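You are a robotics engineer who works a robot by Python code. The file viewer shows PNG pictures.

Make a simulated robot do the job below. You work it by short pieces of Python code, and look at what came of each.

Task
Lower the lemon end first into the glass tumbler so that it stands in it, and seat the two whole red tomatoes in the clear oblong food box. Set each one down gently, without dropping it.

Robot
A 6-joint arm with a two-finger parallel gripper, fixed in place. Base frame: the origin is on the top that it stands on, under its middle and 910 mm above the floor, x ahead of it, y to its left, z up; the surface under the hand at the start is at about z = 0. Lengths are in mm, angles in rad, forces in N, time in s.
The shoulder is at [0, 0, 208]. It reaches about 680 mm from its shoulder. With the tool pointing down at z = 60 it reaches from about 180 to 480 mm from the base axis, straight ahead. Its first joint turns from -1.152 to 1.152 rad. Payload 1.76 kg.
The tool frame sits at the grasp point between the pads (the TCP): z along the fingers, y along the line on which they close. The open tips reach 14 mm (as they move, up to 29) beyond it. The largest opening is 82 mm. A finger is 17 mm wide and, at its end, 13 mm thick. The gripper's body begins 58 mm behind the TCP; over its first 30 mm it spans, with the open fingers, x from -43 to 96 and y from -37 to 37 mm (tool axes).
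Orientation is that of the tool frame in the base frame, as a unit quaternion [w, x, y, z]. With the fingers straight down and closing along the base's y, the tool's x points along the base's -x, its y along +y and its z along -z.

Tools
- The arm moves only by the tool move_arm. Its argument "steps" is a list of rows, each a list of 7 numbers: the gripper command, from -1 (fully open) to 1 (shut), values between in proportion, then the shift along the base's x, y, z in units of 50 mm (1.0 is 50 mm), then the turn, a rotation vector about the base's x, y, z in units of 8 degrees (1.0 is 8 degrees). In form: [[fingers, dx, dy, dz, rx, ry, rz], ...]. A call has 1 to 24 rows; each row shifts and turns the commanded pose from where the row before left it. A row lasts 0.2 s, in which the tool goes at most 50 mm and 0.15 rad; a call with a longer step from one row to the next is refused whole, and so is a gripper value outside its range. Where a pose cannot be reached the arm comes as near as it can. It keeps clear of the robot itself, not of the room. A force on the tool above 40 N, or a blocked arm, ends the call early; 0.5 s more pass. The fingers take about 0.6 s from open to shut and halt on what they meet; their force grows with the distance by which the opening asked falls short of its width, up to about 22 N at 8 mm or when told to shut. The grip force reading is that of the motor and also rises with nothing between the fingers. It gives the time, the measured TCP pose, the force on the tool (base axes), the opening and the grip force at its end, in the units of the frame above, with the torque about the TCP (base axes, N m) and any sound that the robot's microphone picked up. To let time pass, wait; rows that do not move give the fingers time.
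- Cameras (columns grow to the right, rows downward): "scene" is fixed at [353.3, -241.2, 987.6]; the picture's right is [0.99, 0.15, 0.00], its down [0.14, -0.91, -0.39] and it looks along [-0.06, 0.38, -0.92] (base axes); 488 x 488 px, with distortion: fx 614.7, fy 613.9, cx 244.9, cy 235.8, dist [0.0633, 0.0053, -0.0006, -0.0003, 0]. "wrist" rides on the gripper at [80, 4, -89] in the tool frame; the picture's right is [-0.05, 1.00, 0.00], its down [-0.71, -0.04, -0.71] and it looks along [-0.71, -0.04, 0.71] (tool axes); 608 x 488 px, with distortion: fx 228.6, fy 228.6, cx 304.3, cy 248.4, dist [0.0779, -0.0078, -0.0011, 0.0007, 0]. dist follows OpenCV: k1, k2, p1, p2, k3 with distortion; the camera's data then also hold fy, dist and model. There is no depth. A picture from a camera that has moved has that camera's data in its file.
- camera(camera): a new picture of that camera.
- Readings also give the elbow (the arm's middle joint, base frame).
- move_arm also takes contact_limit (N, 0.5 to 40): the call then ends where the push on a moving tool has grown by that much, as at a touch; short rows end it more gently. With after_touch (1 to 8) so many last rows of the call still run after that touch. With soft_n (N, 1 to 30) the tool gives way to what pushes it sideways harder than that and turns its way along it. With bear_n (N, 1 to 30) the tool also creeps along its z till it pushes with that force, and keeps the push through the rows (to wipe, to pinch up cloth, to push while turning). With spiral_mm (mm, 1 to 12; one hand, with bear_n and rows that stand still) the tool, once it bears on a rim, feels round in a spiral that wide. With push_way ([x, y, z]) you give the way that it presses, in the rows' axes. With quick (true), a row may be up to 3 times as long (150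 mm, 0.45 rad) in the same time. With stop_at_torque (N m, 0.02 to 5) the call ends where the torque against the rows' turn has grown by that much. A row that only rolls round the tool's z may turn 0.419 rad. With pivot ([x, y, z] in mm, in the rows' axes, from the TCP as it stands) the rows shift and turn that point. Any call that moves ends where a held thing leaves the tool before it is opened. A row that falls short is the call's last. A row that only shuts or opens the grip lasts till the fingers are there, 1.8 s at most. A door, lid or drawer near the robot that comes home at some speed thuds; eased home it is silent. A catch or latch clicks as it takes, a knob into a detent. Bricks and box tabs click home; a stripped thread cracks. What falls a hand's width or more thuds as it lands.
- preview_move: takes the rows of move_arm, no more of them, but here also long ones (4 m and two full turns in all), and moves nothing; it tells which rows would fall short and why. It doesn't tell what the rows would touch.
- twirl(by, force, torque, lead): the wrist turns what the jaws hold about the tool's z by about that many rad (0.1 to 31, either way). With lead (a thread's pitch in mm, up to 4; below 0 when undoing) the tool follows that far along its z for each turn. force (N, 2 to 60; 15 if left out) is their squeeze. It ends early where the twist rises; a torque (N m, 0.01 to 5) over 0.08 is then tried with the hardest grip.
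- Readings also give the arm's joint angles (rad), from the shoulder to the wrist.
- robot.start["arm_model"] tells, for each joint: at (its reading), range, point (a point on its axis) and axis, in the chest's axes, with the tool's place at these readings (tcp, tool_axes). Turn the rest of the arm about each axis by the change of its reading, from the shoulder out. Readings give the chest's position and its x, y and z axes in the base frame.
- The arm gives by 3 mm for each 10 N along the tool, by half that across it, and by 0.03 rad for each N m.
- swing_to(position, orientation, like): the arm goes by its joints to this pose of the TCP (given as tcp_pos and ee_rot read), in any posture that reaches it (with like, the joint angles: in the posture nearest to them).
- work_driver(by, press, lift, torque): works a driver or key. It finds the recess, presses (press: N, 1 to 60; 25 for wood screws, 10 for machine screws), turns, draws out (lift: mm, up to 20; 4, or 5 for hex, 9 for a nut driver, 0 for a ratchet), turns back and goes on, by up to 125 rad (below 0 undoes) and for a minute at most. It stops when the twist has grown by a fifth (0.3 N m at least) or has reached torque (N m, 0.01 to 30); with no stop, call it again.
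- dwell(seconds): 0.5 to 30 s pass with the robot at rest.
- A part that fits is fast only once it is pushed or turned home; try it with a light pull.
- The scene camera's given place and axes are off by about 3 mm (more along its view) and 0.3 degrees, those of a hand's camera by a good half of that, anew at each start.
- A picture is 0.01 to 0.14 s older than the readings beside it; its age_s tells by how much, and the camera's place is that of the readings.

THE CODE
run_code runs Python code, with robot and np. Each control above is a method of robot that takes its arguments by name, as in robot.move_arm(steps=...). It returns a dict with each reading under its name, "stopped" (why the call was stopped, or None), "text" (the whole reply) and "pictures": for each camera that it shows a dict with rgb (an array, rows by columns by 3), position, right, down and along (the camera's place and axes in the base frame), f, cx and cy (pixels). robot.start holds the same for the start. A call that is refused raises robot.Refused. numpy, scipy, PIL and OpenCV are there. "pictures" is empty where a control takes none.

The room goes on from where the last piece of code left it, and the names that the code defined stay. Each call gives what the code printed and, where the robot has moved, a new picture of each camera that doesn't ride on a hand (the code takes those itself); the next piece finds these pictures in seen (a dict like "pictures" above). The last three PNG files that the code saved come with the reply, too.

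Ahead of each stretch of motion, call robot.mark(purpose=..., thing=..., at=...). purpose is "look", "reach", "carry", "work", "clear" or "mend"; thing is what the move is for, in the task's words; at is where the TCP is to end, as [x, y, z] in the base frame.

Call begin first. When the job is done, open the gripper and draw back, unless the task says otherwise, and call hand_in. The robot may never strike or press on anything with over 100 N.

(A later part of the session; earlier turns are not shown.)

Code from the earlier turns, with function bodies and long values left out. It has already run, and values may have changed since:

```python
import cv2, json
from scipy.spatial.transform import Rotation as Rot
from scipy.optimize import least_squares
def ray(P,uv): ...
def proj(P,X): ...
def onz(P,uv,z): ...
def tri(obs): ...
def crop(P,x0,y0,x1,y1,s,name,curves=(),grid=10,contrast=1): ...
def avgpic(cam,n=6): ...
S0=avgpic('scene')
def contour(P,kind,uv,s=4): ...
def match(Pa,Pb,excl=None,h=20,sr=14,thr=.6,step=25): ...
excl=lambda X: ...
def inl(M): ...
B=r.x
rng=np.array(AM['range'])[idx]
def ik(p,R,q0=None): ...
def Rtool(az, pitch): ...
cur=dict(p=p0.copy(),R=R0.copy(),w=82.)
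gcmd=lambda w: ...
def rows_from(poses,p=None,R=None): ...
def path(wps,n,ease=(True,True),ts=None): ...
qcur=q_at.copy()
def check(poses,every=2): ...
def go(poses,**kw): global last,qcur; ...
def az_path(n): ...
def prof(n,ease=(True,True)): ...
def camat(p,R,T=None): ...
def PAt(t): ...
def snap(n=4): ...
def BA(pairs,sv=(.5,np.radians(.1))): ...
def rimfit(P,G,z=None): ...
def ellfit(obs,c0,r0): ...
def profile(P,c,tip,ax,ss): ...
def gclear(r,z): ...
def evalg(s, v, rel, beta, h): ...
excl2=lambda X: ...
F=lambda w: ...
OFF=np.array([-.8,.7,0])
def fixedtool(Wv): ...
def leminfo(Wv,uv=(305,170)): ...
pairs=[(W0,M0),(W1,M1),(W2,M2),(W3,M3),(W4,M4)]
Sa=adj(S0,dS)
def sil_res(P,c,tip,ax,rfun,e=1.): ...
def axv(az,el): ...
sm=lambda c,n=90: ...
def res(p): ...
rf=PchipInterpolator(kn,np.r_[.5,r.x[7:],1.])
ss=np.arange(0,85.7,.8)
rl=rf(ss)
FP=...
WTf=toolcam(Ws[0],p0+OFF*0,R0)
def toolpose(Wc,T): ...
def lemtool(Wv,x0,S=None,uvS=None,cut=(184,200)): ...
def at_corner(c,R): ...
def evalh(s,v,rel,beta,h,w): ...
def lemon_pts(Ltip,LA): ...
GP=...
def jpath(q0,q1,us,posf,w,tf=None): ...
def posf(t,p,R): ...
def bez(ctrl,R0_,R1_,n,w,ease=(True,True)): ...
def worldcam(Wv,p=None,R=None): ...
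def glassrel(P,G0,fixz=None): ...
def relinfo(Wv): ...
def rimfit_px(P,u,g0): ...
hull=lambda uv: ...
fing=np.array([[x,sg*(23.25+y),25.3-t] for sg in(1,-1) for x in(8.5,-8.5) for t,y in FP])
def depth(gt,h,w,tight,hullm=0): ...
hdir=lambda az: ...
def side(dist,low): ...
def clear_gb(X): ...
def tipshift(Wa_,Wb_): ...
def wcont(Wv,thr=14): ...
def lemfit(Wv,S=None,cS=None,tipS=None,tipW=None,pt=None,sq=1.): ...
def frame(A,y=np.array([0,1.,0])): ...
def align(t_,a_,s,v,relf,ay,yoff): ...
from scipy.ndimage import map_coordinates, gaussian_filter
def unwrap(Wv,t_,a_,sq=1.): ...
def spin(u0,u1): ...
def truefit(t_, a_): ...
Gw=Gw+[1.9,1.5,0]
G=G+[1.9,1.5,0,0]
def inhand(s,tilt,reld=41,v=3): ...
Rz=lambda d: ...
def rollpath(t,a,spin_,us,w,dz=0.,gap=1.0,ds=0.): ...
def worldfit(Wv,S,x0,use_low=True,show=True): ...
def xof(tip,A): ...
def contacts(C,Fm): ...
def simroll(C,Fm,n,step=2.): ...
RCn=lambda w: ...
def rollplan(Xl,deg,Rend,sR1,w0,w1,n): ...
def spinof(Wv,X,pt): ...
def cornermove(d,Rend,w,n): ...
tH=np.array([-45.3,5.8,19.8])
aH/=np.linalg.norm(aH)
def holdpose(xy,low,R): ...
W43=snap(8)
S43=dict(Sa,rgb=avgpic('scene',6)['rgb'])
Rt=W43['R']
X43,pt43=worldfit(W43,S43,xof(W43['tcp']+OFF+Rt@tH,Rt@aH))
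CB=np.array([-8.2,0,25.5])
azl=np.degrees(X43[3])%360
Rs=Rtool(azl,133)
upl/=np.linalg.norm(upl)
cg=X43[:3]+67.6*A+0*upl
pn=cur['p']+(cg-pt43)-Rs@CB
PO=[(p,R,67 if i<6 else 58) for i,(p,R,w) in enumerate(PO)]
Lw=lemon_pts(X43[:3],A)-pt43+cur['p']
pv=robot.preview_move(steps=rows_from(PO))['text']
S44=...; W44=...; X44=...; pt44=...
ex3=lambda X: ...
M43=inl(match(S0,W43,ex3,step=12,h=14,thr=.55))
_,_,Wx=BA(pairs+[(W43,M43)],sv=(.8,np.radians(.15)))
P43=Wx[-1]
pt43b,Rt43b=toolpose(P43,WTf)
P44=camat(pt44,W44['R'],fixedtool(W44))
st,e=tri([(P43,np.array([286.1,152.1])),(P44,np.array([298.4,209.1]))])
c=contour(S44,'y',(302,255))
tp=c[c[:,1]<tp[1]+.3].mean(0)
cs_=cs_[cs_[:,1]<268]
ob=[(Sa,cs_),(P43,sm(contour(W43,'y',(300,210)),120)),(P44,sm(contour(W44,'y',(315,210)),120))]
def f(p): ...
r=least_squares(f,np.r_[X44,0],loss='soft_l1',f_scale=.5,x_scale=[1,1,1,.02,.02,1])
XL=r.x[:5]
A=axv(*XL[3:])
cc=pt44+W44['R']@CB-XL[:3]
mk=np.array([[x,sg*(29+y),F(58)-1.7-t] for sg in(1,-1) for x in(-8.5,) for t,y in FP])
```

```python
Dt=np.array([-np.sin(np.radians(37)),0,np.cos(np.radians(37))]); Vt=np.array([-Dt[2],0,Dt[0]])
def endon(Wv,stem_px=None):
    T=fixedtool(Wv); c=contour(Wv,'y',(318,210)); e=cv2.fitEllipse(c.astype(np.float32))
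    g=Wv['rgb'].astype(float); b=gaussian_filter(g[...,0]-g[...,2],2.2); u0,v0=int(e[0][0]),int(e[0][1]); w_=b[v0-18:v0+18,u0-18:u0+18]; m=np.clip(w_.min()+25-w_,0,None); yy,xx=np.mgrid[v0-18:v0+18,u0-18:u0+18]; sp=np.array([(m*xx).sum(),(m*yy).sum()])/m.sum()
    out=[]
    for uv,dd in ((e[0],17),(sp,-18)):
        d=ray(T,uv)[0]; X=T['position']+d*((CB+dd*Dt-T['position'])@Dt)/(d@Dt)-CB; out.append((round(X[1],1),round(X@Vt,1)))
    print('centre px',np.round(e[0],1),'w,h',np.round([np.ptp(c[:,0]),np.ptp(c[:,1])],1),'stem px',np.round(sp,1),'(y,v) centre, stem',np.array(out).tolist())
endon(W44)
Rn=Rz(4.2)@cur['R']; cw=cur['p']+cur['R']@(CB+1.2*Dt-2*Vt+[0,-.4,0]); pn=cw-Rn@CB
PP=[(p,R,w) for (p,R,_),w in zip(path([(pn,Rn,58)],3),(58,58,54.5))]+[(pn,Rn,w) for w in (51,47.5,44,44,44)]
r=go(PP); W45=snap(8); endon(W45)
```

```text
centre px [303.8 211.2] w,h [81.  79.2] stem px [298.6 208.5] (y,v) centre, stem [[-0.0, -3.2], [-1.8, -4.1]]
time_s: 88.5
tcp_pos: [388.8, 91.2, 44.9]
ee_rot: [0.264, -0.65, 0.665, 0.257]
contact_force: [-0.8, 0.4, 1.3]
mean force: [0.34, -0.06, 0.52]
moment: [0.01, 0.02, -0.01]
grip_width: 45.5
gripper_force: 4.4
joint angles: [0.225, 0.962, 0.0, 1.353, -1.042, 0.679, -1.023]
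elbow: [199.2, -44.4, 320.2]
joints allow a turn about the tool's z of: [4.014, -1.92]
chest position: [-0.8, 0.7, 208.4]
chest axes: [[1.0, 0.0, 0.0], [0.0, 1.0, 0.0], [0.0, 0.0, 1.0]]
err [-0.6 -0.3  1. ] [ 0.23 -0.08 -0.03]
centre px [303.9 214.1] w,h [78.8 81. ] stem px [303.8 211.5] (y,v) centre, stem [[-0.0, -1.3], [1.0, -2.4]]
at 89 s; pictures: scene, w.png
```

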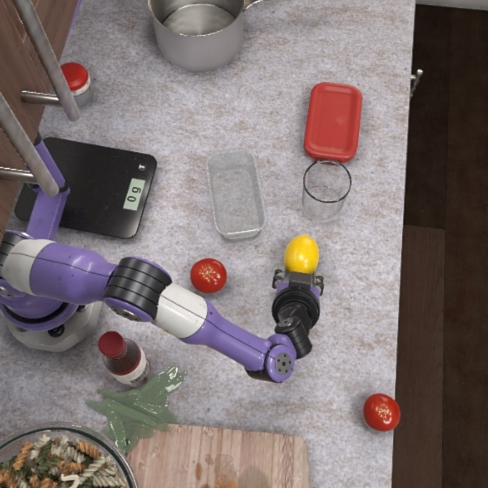

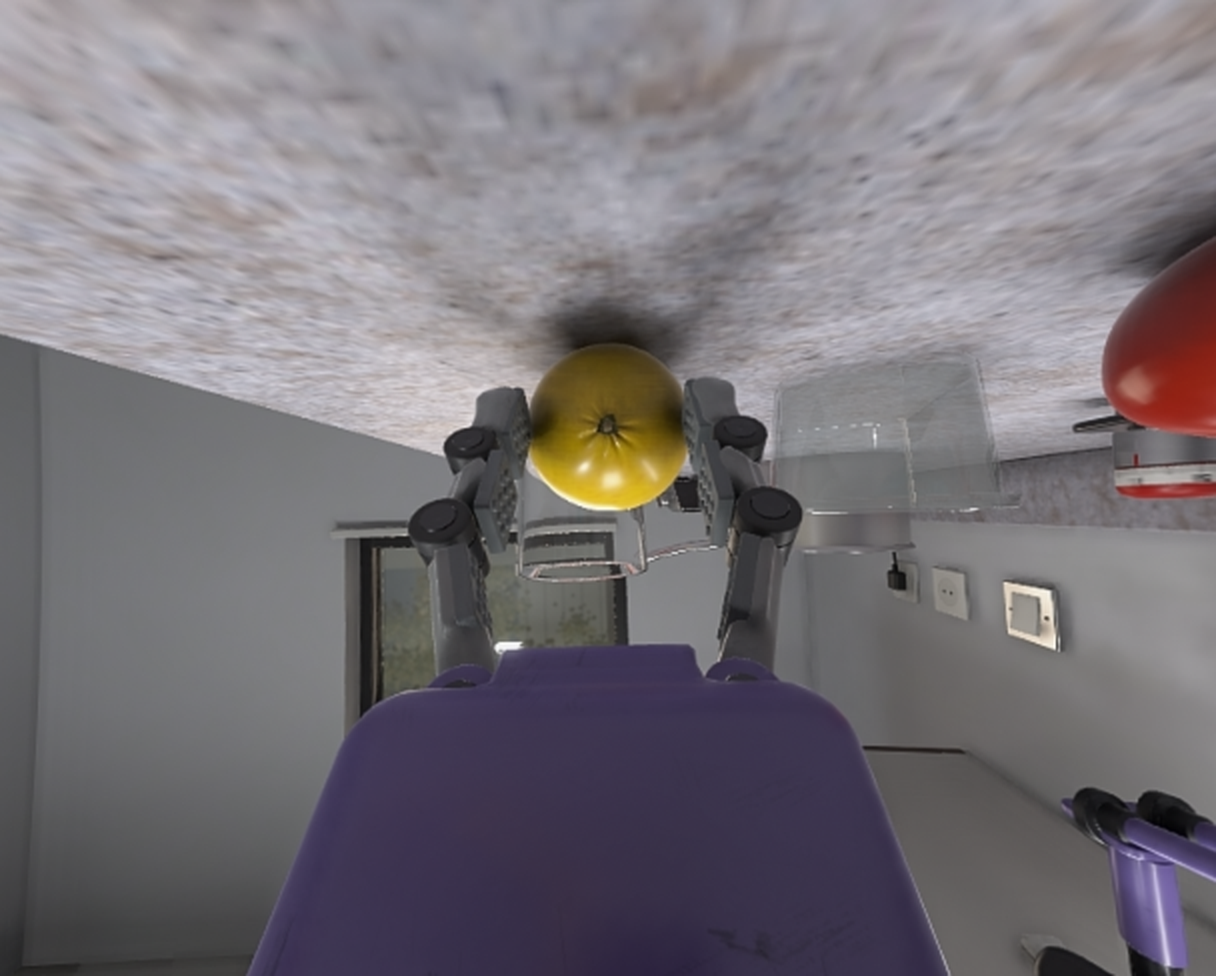

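```python
import inspect
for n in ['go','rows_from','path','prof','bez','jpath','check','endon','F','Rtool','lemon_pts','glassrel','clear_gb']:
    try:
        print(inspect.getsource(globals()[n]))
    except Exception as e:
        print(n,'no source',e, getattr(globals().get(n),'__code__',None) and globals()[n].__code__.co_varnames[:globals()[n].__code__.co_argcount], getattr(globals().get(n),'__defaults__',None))
print(cur)
W=snap(4)
print(endon(W))
from PIL import Image
Image.fromarray(np.asarray(avgpic('scene')['rgb']).astype(np.uint8)).resize((976,976),Image.LANCZOS).save('s.png')
```

```text
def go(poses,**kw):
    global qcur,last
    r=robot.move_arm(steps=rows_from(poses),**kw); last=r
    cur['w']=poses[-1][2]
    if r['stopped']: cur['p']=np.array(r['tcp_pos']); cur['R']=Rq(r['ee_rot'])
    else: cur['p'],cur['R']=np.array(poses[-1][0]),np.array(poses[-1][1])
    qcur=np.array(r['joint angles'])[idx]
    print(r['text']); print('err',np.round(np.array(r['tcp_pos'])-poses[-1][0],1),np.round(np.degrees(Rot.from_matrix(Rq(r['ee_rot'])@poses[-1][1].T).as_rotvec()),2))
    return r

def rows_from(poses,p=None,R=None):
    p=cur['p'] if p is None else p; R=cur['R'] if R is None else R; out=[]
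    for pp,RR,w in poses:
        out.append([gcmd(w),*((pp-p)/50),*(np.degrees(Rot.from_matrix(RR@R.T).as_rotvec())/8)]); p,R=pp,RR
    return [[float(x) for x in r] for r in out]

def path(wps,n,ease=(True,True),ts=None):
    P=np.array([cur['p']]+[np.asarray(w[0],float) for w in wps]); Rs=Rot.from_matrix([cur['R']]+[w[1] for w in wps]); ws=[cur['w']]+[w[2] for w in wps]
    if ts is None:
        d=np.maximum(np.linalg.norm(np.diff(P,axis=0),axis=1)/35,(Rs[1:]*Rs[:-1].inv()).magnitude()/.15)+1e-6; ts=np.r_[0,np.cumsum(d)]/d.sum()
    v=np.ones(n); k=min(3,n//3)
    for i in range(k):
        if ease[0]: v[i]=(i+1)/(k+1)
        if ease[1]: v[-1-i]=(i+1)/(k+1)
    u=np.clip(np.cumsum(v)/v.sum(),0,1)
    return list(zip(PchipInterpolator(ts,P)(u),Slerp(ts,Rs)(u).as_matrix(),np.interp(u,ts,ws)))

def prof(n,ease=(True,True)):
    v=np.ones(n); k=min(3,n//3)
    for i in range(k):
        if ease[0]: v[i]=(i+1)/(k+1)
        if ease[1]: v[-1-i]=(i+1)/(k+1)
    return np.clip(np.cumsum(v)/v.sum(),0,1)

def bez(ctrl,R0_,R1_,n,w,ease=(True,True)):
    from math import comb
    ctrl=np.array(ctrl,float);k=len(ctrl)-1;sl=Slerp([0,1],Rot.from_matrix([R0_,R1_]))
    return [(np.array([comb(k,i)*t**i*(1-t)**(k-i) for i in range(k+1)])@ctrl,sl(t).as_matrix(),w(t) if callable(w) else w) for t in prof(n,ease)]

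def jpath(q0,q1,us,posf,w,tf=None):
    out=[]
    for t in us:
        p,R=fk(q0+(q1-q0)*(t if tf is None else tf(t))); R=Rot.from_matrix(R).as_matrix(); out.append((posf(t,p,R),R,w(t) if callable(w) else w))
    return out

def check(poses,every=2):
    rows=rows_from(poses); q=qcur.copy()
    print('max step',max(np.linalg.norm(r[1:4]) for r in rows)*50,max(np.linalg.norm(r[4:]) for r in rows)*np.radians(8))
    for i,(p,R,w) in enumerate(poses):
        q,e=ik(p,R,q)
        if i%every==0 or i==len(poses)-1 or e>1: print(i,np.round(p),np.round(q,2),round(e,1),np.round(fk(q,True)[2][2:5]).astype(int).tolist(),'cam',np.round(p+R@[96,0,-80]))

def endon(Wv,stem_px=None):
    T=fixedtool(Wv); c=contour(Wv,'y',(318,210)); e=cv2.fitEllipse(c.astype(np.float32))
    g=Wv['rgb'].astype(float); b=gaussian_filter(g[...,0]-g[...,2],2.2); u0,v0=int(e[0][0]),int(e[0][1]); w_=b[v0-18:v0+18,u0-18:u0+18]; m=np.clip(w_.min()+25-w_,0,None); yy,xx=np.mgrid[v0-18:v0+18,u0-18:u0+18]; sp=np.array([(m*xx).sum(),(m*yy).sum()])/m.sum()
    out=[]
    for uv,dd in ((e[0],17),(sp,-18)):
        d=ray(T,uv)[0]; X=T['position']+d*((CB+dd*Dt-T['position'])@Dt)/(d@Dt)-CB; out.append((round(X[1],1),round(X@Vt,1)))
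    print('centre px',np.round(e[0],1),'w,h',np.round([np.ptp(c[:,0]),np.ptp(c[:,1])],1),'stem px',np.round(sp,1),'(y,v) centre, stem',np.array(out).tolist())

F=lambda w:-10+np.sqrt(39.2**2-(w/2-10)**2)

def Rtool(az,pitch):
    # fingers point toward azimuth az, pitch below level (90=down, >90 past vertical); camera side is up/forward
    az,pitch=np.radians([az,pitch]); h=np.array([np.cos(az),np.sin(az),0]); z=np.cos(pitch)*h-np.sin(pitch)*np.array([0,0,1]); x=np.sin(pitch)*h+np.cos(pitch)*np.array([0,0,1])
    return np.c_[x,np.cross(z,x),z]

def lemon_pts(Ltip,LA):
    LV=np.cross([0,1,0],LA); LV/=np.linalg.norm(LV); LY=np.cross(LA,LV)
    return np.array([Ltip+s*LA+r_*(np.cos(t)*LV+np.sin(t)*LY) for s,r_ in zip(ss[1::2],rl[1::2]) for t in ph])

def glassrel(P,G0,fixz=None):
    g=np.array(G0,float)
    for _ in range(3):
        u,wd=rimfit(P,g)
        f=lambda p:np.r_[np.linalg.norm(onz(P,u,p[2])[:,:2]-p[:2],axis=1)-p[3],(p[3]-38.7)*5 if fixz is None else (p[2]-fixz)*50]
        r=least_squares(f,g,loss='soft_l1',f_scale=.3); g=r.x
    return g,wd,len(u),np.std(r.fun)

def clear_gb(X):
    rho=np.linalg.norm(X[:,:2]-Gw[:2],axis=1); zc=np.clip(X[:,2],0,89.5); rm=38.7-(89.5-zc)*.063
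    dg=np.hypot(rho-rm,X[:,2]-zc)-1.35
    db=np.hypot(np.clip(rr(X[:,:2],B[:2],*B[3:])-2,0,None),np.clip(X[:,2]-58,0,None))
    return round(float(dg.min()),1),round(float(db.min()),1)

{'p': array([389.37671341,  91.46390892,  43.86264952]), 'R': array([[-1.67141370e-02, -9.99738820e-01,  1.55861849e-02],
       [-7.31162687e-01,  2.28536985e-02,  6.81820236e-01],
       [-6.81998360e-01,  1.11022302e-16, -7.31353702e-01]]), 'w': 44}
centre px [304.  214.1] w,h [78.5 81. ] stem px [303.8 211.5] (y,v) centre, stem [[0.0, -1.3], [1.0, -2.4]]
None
at 89 s; pictures: w.png, s.png
```

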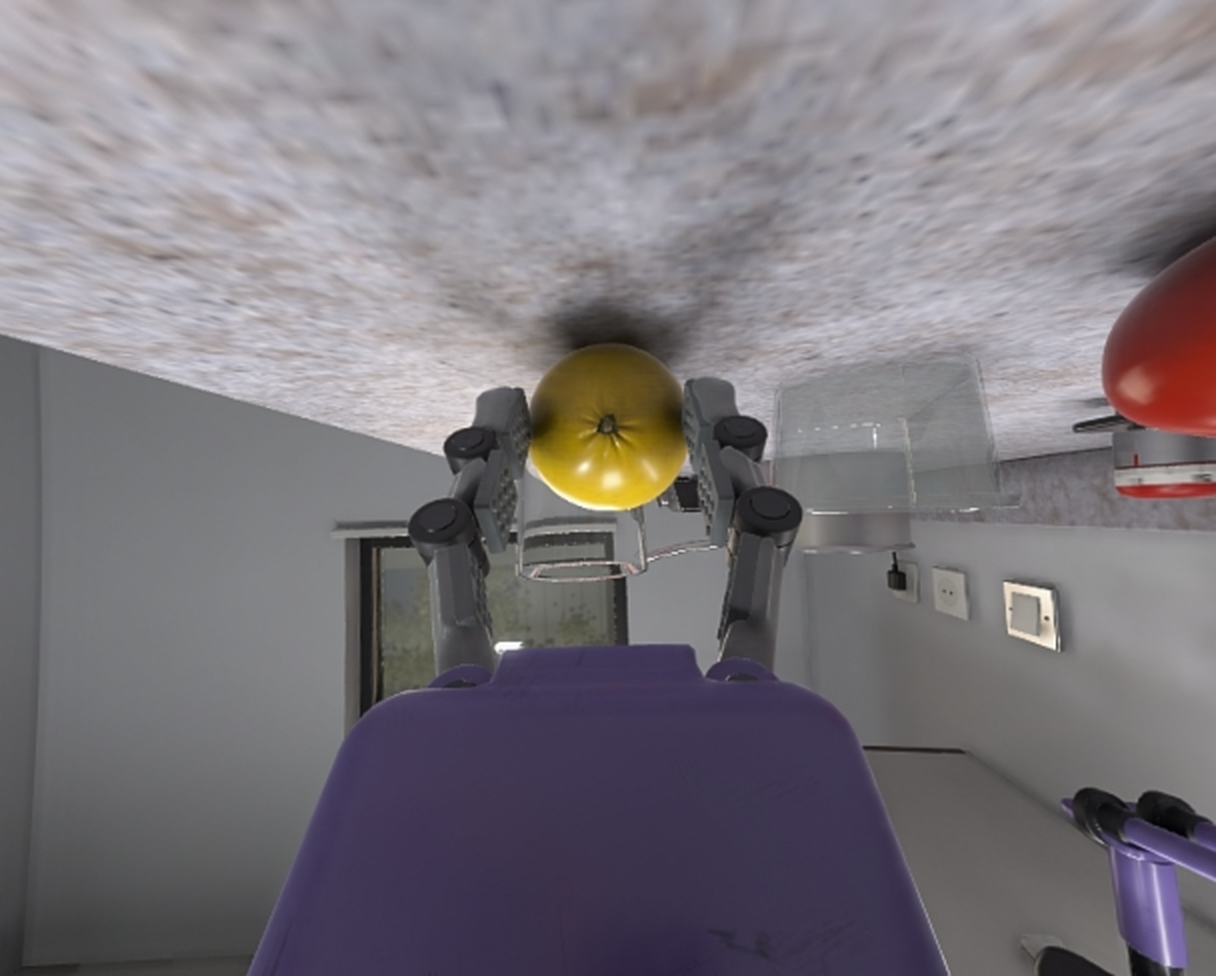

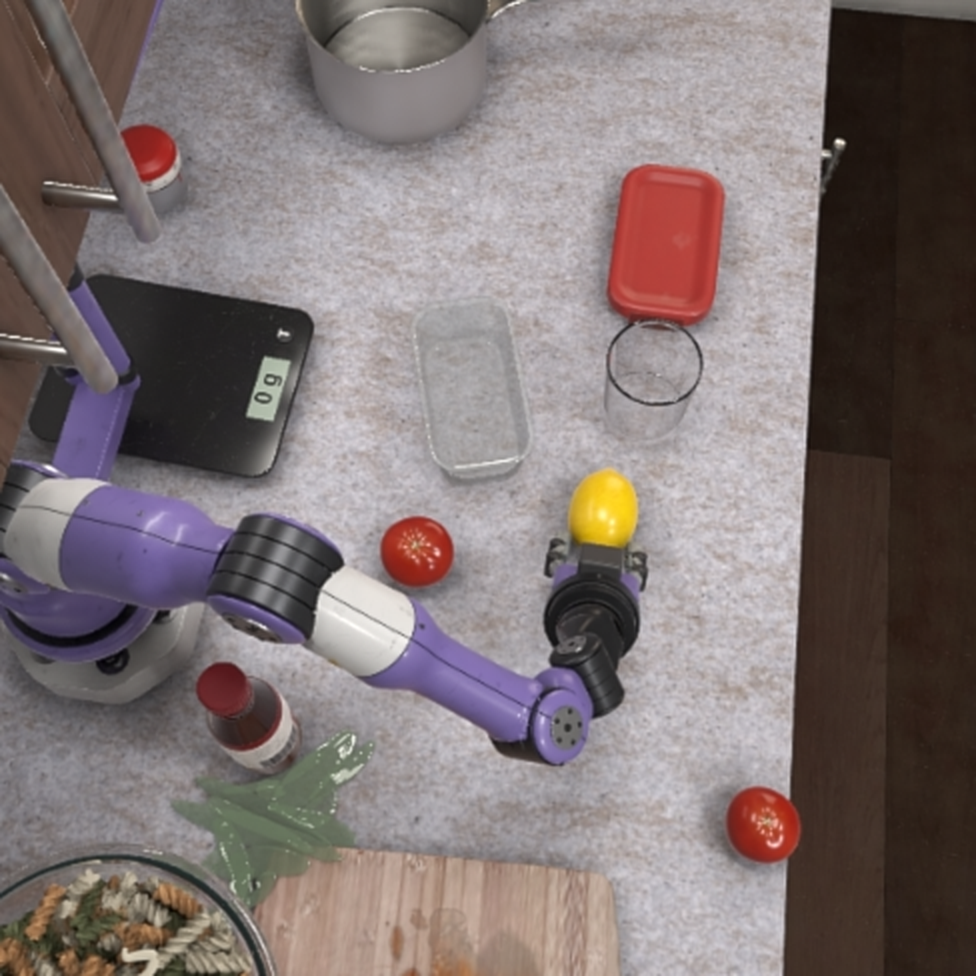

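```python
robot.mark(purpose="reach",thing="lemon",at=[float(x) for x in cur['p']])
r=go([(cur['p'],cur['R'],40)])
W40=snap(4); endon(W40)
```

```text
time_s: 89.5
tcp_pos: [388.8, 91.2, 44.9]
ee_rot: [0.265, -0.649, 0.665, 0.258]
contact_force: [0.2, 0.1, 0.6]
mean force: [-0.02, 0.25, 0.05]
moment: [0.0, 0.01, 0.03]
grip_width: 44.8
gripper_force: 10.8
joint angles: [0.225, 0.962, 0.0, 1.353, -1.042, 0.679, -1.023]
elbow: [199.2, -44.4, 320.2]
joints allow a turn about the tool's z of: [4.014, -1.92]
chest position: [-0.8, 0.7, 208.4]
chest axes: [[1.0, 0.0, 0.0], [0.0, 1.0, 0.0], [0.0, 0.0, 1.0]]
err [-0.6 -0.3  1. ] [ 0.41 -0.06 -0.1 ]
centre px [303.9 213.9] w,h [77.5 81.2] stem px [303.7 211.2] (y,v) centre, stem [[-0.0, -1.4], [1.0, -2.6]]
at 90 s; pictures: scene, w.png
```

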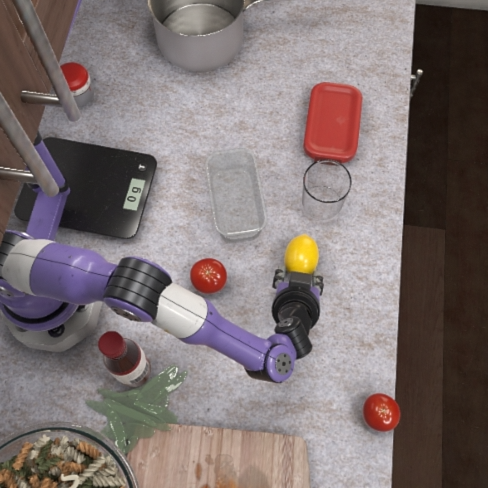

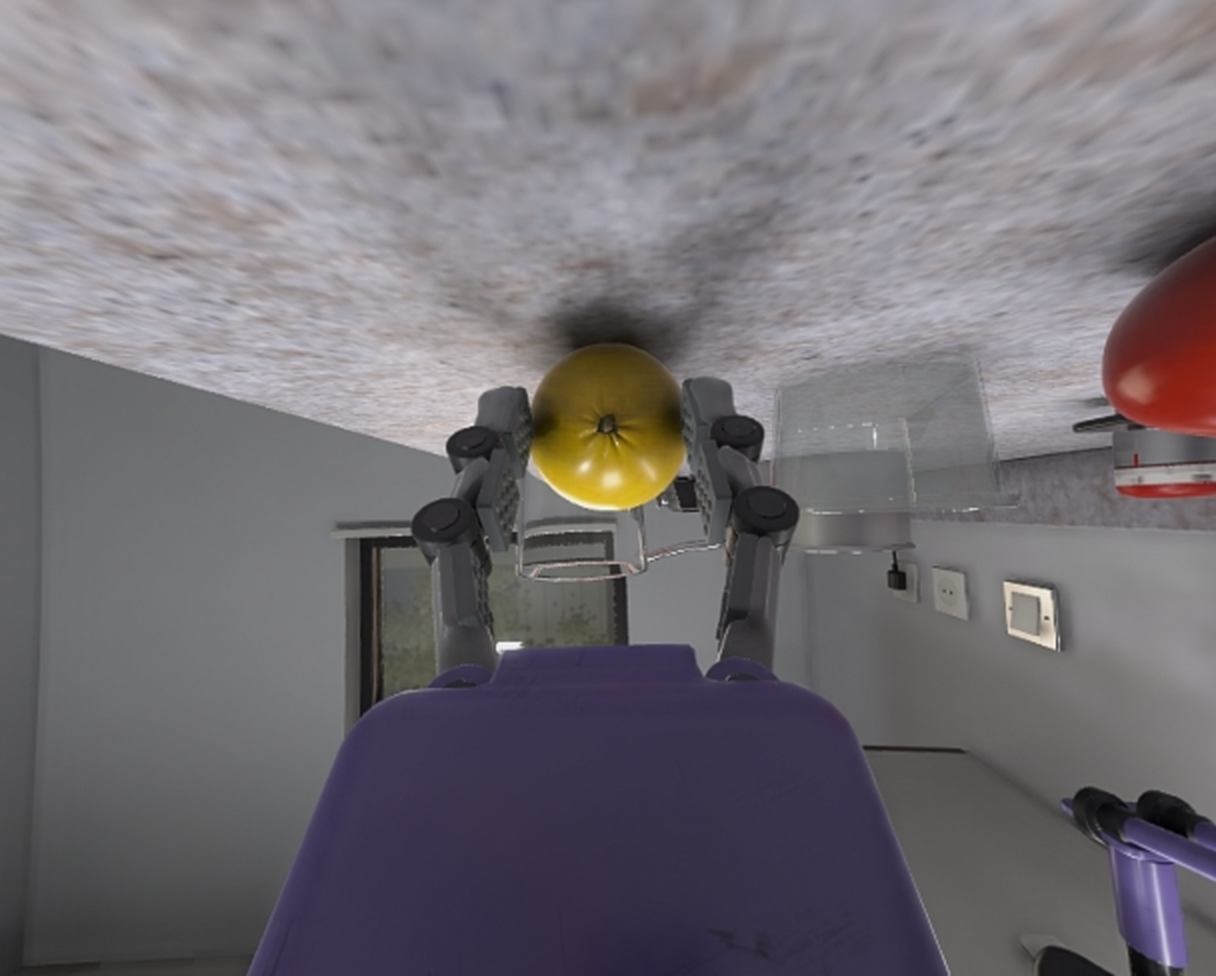

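```python
r=go([(cur['p'],cur['R'],36)])
W36=snap(4); endon(W36)
```

```text
time_s: 90.3
tcp_pos: [388.8, 91.3, 45.0]
ee_rot: [0.265, -0.649, 0.665, 0.258]
contact_force: [-0.5, -0.5, -0.1]
mean force: [-0.16, 0.2, -0.02]
moment: [0.0, 0.02, -0.02]
grip_width: 44.5
gripper_force: 20.6
joint angles: [0.225, 0.963, 0.0, 1.353, -1.042, 0.679, -1.023]
elbow: [199.2, -44.4, 320.2]
joints allow a turn about the tool's z of: [4.014, -1.92]
chest position: [-0.8, 0.7, 208.4]
chest axes: [[1.0, 0.0, 0.0], [0.0, 1.0, 0.0], [0.0, 0.0, 1.0]]
err [-0.6 -0.2  1.1] [ 0.41 -0.06 -0.1 ]
centre px [303.9 213.8] w,h [76.5 81. ] stem px [303.6 211.1] (y,v) centre, stem [[-0.0, -1.4], [0.9, -2.6]]
at 90 s; pictures: scene, w.png
```

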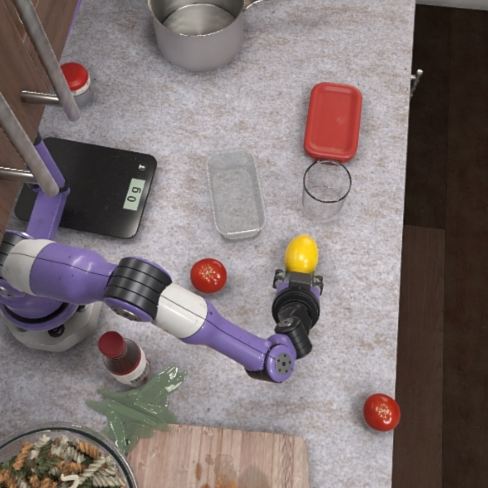

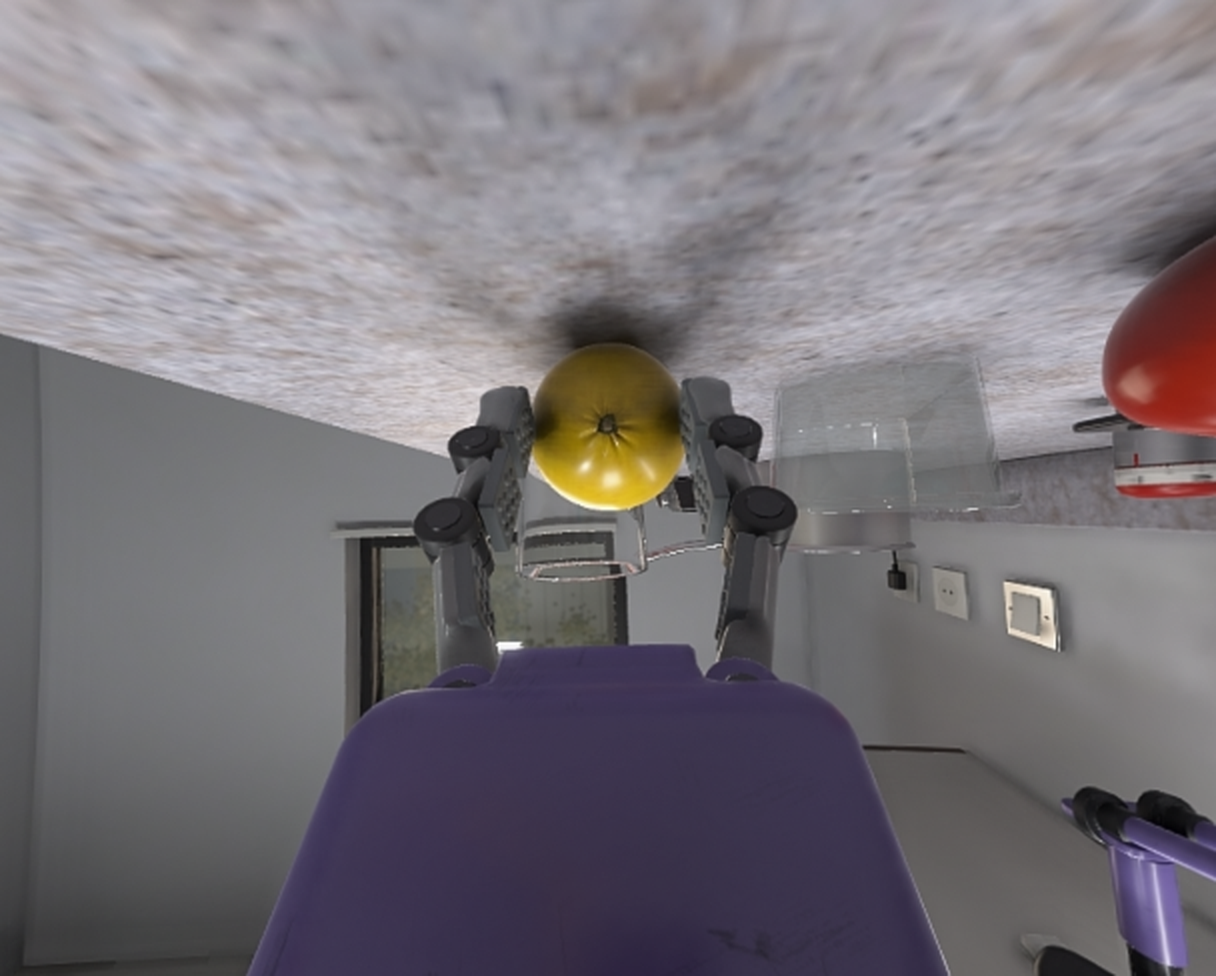

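```python
print('XL',XL,'CB',CB,'Dt',Dt,'Vt',Vt,'Gw',Gw,'G',G,'B',B,'OFF',OFF)
print(np.round(GP,1)); print(FP); print(np.round(fing,1)[:10],np.shape(fing))
print(np.round(ss,1),np.round(rl,1))
```

```text
XL [ 3.92953445e+02  1.81921725e+02  2.17612898e+01 -1.60628474e+00
  1.19565897e-01] CB [-8.2  0.  25.5] Dt [-0.60181502  0.          0.79863551] Vt [-0.79863551  0.         -0.60181502] Gw [413.2 250.7  90.3] G [413.13505311 250.68700308  90.7441253   38.79050967] B [264.43408246 229.63621598  57.54855535   1.87061525 156.02416424
  84.68708308  20.90870019] OFF [-0.8  0.7  0. ]
[[  -9   36   27]
 [  -9  -36   27]
 [  -9   41    2]
 [  -9  -41    2]
 [  -9   41  -25]
 [  -9  -41  -25]
 [   9   36   27]
 [   9  -36   27]
 [   9   41    2]
 [   9  -41    2]
 [   9   41  -25]
 [   9  -41  -25]
 [ -22  -37  -58]
 [ -22  -37 -100]
 [ -22   37  -58]
 [ -22   37 -100]
 [  22  -37  -58]
 [  22  -37 -100]
 [  22   37  -58]
 [  22   37 -100]
 [ -44  -18  -70]
 [ -44  -18 -110]
 [ -44   18  -70]
 [ -44   18 -110]
 [  96  -18  -70]
 [  96  -18 -110]
 [  96   18  -70]
 [  96   18 -110]]
[[-1.7         5.5       ]
 [-1.          8.5       ]
 [ 0.5        11.2       ]
 [ 2.5        12.4       ]
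 [ 5.         12.5       ]
 [ 8.3        12.3       ]
 [12.         12.        ]
 [17.         11.9       ]
 [17.1        10.6       ]
 [17.31125988 12.20467808]
 [17.9306425  13.7       ]
 [18.91593796 14.98406204]
 [20.2        15.9693575 ]
 [21.69532192 16.58874012]
 [23.3        16.8       ]
 [24.90467808 16.58874012]
 [26.4        15.9693575 ]
 [27.68406204 14.98406204]
 [28.6693575  13.7       ]
 [29.28874012 12.20467808]
 [29.5        10.6       ]]
[[ 8.5 28.8 27. ]
 [ 8.5 31.8 26.3]
 [ 8.5 34.4 24.8]
 [ 8.5 35.6 22.8]
 [ 8.5 35.8 20.3]
 [ 8.5 35.6 17. ]
 [ 8.5 35.2 13.3]
 [ 8.5 35.2  8.3]
 [ 8.5 33.8  8.2]
 [ 8.5 35.5  8. ]] (84, 3)
[ 0.   0.8  1.6  2.4  3.2  4.   4.8  5.6  6.4  7.2  8.   8.8  9.6 10.4
 11.2 12.  12.8 13.6 14.4 15.2 16.  16.8 17.6 18.4 19.2 20.  20.8 21.6
 22.4 23.2 24.  24.8 25.6 26.4 27.2 28.  28.8 29.6 30.4 31.2 32.  32.8
 33.6 34.4 35.2 36.  36.8 37.6 38.4 39.2 40.  40.8 41.6 42.4 43.2 44.
 44.8 45.6 46.4 47.2 48.  48.8 49.6 50.4 51.2 52.  52.8 53.6 54.4 55.2
 56.  56.8 57.6 58.4 59.2 60.  60.8 61.6 62.4 63.2 64.  64.8 65.6 66.4
 67.2 68.  68.8 69.6 70.4 71.2 72.  72.8 73.6 74.4 75.2 76.  76.8 77.6
 78.4 79.2 80.  80.8 81.6 82.4 83.2 84.  84.8 85.6] [ 0.5  1.5  2.5  3.4  4.3  5.   5.8  6.5  7.2  8.   8.8  9.6 10.5 11.4
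 12.3 13.3 14.3 15.3 16.3 17.2 18.  18.8 19.5 20.2 20.8 21.4 21.9 22.4
 22.9 23.4 23.8 24.1 24.5 24.8 25.1 25.4 25.7 26.  26.2 26.4 26.6 26.8
 27.  27.1 27.3 27.4 27.5 27.6 27.7 27.8 27.9 28.  28.  28.1 28.2 28.2
 28.2 28.2 28.2 28.2 28.2 28.2 28.2 28.2 28.1 28.1 28.1 28.  27.9 27.8
 27.7 27.5 27.3 27.2 27.  26.8 26.6 26.4 26.1 25.8 25.6 25.3 25.  24.6
 24.2 23.9 23.4 23.  22.5 22.  21.4 20.8 20.1 19.4 18.6 17.8 16.9 15.9
 14.9 13.8 12.6 11.4 10.1  8.6  6.9  5.   3.1  1. ]
at 90 s; pictures: none, as the robot has not moved
```

```python
Rn=W36['R']; pn=W36['tcp']+OFF
A=axv(*XL[3:]); tipT=Rn.T@(XL[:3]-pn); aT=Rn.T@A
print('tip in tool',tipT,'axis',aT,'from corner: along',(tipT-CB)@Dt,'v',(tipT-CB)@Vt)
LT=lemon_pts(tipT,aT); cT=tipT+47*aT
print('lowest now',(cur['p']+LT@cur['R'].T)[:,2].min(), (pn+LT@Rn.T)[:,2].min())
c0=cur['p']+cur['R']@cT; print(c0)
for az in (290,305,320,335,350):
    for pitch in (55,):
        R=Rtool(az,pitch); p=np.array([c0[0],c0[1],51])-R@cT
        q,e=ik(p,R,np.array([-.4,.7,1.3,0,.6,-2.2])); print(az,pitch,np.round(p),np.round(q,2),round(e,1))
for az in (340,350,355,365):
    R=Rtool(az,55)
    for zc in (170,120,78):
        p=np.array([Gw[0],Gw[1],zc])-R@CB
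        q,e=ik(p,R,np.array([-.8,.7,1.3,.5,.6,-2.6])); print('glass',az,zc,np.round(q,2),round(e,1))
print(rng)
```

```text
tip in tool [-49.42446352  -2.71340989  78.74230579] axis [ 0.63927771  0.01062986 -0.76890248] from corner: along 67.33069750615208 v 0.8813009566543732
lowest now -2.634864011703911 -1.1451708123315427
[392.57786726 134.63028039  25.92018191]
290 55 [388. 142.  97.] [-0.74  1.09  0.78  1.47  1.   -2.57] 5.3
305 55 [386. 140.  97.] [-0.74  0.83  1.26  1.03  0.84 -2.31] 0.0
320 55 [385. 138.  97.] [-0.71  0.66  1.55  0.79  0.65 -2.31] 0.0
335 55 [384. 136.  97.] [-0.66  0.53  1.75  0.61  0.47 -2.43] 0.0
350 55 [384. 134.  97.] [-0.58  0.43  1.9   0.42  0.31 -2.62] 0.0
glass 340 170 [-0.88  0.84  0.8   1.11  0.92 -3.  ] 4.9
glass 340 120 [-0.87  0.85  0.99  0.92  0.83 -2.76] 0.0
glass 340 78 [-0.86  0.88  1.11  0.8   0.73 -2.61] 0.0
glass 350 170 [-0.84  0.69  1.05  0.84  0.86 -2.92] 0.0
glass 350 120 [-0.83  0.71  1.23  0.69  0.71 -2.73] 0.0
glass 350 78 [-0.82  0.77  1.3   0.62  0.6  -2.63] 0.0
glass 355 170 [-0.81  0.63  1.16  0.71  0.81 -2.9 ] 0.0
glass 355 120 [-0.8   0.66  1.31  0.6   0.66 -2.75] 0.0
glass 355 78 [-0.79  0.73  1.38  0.54  0.55 -2.67] 0.0
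glass 365 170 [-0.75  0.53  1.31  0.5   0.74 -2.92] 0.0
glass 365 120 [-0.74  0.58  1.43  0.43  0.58 -2.83] 0.0
glass 365 78 [-0.74  0.66  1.49  0.4   0.45 -2.77] 0.0
[[-1.11701  1.11701]
 [-1.46608  2.05949]
 [ 0.03491  2.56563]
 [-1.46608  1.46608]
 [-2.00713  2.00713]
 [-3.00197  3.00197]]
at 90 s; pictures: none, as the robot has not moved
```

```python
R1=Rtool(335,54); p1=np.array([c0[0]+2,c0[1]+12,52])-R1@cT; q1,e=ik(p1,R1,np.array([-.66,.53,1.75,.6,.5,-2.4]))
q0,_=ik(cur['p'],cur['R'],qcur); low0=(cur['p']+LT@cur['R'].T)[:,2].min()
def posf(t,p,R):
    c=np.r_[c0[:2]+t*np.array([2,12]),0]; pp=c-R@cT; low=(pp+LT@R.T)[:,2].min(); want=low0+(5-low0)*min(1,(t/.12))**.8
    return pp+[0,0,want-low]
P1=jpath(q0,q1,prof(22),posf,36)
check(P1,3)
for p,R,w in P1[::3]:
    X=p+GP@R.T; print(clear_gb(X),clear_gb(p+LT@R.T),'min z',round(X[:,2].min()),'T1',round(np.linalg.norm(X-[241.5,83,24],axis=1).min()-30),'lemon tilt',round(np.degrees(np.arccos((R@aT)[2]))))
print(robot.preview_move(steps=rows_from(P1))['text'])
```

```text
max step 5.178790450810919 0.09743483256581652
0 [390.  92.  46.] [ 0.21  0.95  1.36 -1.02  0.68 -1.03] 0.0 [[197, -43, 322], [357, -77, 208], [386, -39, 190]] cam [388. -33.  41.]
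3 [391.  96.  58.] [ 0.14  0.82  1.45 -0.86  0.7  -1.2 ] 0.0 [[184, -27, 347], [350, -51, 238], [381, -16, 217]] cam [398. -29.  69.]
6 [392. 102.  67.] [ 0.03  0.69  1.54 -0.6   0.7  -1.43] 0.0 [[166, -5, 370], [337, -10, 267], [371, 19, 241]] cam [412. -16. 101.]
9 [393. 111.  75.] [-0.11  0.59  1.62 -0.33  0.68 -1.67] 0.0 [[148, 17, 386], [321, 36, 288], [357, 57, 258]] cam [422.   5. 135.]
12 [392. 120.  83.] [-0.28  0.52  1.67 -0.04  0.65 -1.91] 0.0 [[132, 37, 395], [300, 85, 300], [340, 98, 269]] cam [427.  34. 167.]
15 [390. 131.  92.] [-0.45  0.5   1.7   0.24  0.6  -2.14] 0.0 [[119, 57, 399], [276, 133, 302], [318, 140, 273]] cam [426.  71. 196.]
18 [387. 143.  97.] [-0.62  0.53  1.71  0.52  0.52 -2.34] 0.0 [[112, 80, 395], [251, 179, 292], [294, 179, 264]] cam [419. 114. 214.]
21 [385. 149.  97.] [-0.7   0.56  1.71  0.64  0.47 -2.42] 0.0 [[110, 93, 390], [238, 200, 281], [282, 197, 254]] cam [413. 136. 218.]
(98.8, 59.9) (36.6, 48.4) min z 19 T1 78 lemon tilt 82
(93.0, 61.6) (36.7, 47.6) min z 27 T1 82 lemon tilt 75
(83.8, 65.2) (39.1, 46.9) min z 31 T1 86 lemon tilt 64
(72.8, 69.6) (41.2, 46.5) min z 38 T1 90 lemon tilt 52
(59.1, 72.9) (41.1, 46.6) min z 47 T1 95 lemon tilt 39
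(43.5, 74.7) (41.2, 47.1) min z 57 T1 102 lemon tilt 25
(29.8, 75.1) (40.7, 47.9) min z 66 T1 108 lemon tilt 11
(24.4, 69.8) (39.7, 48.0) min z 70 T1 111 lemon tilt 4
every row is in reach
at 90 s; pictures: scene
```

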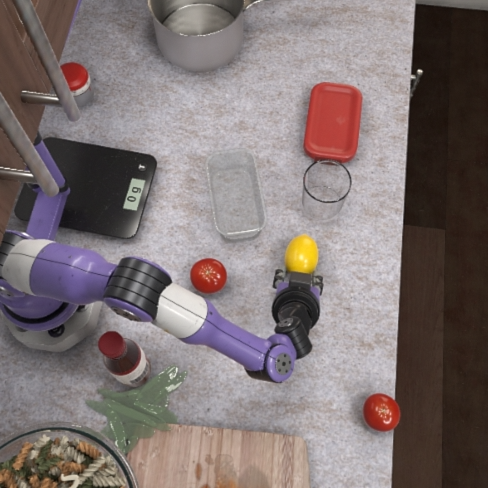

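```python
print(robot.start['elbow'],robot.start['tcp_pos'])
robot.mark(purpose="carry",thing="lemon",at=[float(x) for x in P1[-1][0]])
r=go(P1[:6])
Wa=snap(4); endon(Wa)
```

```text
[19.9, 15.5, 436.0] [192.2, 194.5, 283.4]
time_s: 91.9
tcp_pos: [390.1, 98.7, 64.8]
ee_rot: [-0.225, 0.755, -0.604, -0.12]
contact_force: [-0.2, -0.6, 0.5]
moment: [-0.01, -0.05, 0.03]
grip_width: 43.6
gripper_force: 17.9
joint angles: [0.075, 0.726, 0.0, 1.525, -0.693, 0.698, -1.361]
elbow: [169.0, -13.6, 363.2]
joints allow a turn about the tool's z of: [4.363, -1.571]
chest position: [-0.8, 0.7, 208.4]
chest axes: [[1.0, 0.0, 0.0], [0.0, 1.0, 0.0], [0.0, 0.0, 1.0]]
err [-1.7 -1.2  1. ] [ 0.23 -0.24  0.1 ]
centre px [303.2 209.1] w,h [74.2 81.8] stem px [304.2 215.4] (y,v) centre, stem [[-0.4, -4.6], [1.1, -0.3]]
at 92 s; pictures: scene, w.png
```

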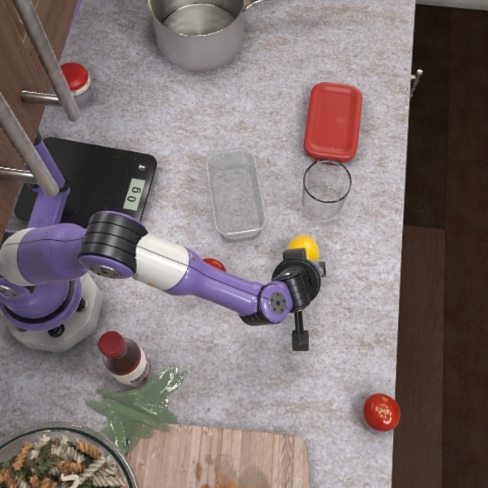

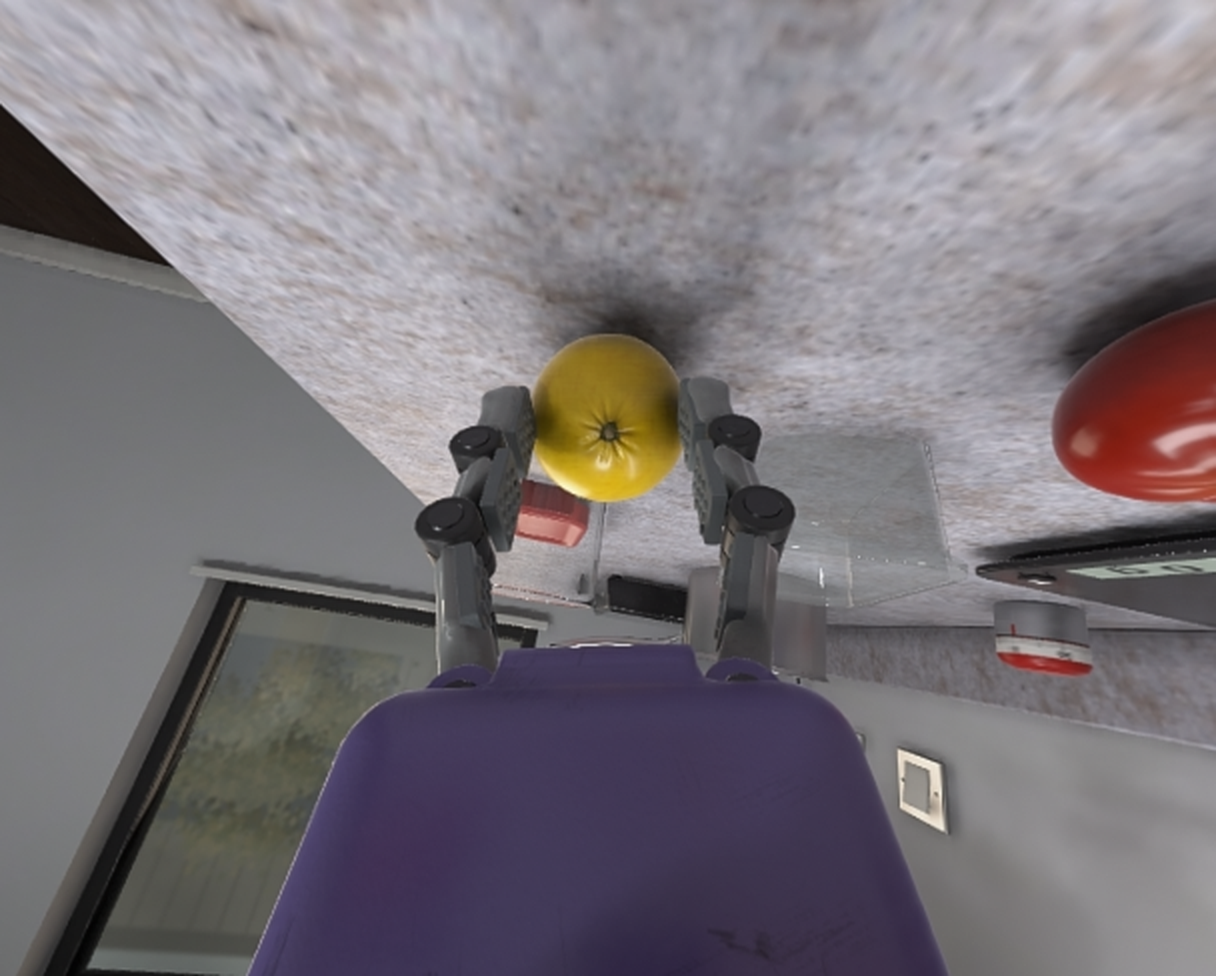

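```python
d=robot.dwell(seconds=1); print(d['text'])
Wa=snap(4); endon(Wa)
S=dict(Sa,rgb=avgpic('scene')['rgb'])
def xl_from_tool(W,tip,a):
    R=W['R']; p=W['tcp']+OFF; A=R@a
    r=least_squares(lambda x:axv(*x)-A,XL[3:]); return np.r_[p+R@tip,r.x]
Ry=Rot.from_rotvec([0,np.radians(9),0]).as_matrix()
x0=xl_from_tool(Wa,CB+Ry@(tipT-CB),Ry@aT); print(x0)
XL2,pt=worldfit(Wa,S,x0,use_low=False)
print('low',lemon_pts(XL2[:3],axv(*XL2[3:]))[:,2].min())
```

```text
time_s: 92.9
tcp_pos: [390.2, 98.6, 64.8]
ee_rot: [-0.225, 0.755, -0.604, -0.122]
contact_force: [-1.2, 0.9, 0.6]
mean force: [-0.27, -0.16, -0.05]
moment: [0.03, 0.01, 0.05]
grip_width: 43.6
gripper_force: 18.1
joint angles: [0.075, 0.728, 0.0, 1.524, -0.695, 0.7, -1.358]
elbow: [169.0, -13.6, 363.2]
chest position: [-0.8, 0.7, 208.4]
chest axes: [[1.0, 0.0, 0.0], [0.0, 1.0, 0.0], [0.0, 0.0, 1.0]]
centre px [303.2 209.2] w,h [74.8 81.5] stem px [304.3 215.4] (y,v) centre, stem [[-0.4, -4.6], [1.2, -0.3]]
[389.78094335 175.67017673  10.17705339  -1.52966321   0.53985846]
world tip [382.6 176.3   1. ] axis [ 0.146 -0.759  0.635] lean 129.4 centre [389.4 140.6  30.8] 80 37 0.48
in tool: tip [-38.6   7.7  91.7] axis [ 0.399 -0.136 -0.907] centre [-19.9   1.3  49. ] s,v 79.9 -16.1 rel 156.3
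low -2.919535965703062
at 93 s; pictures: scene, w.png, b.png
```

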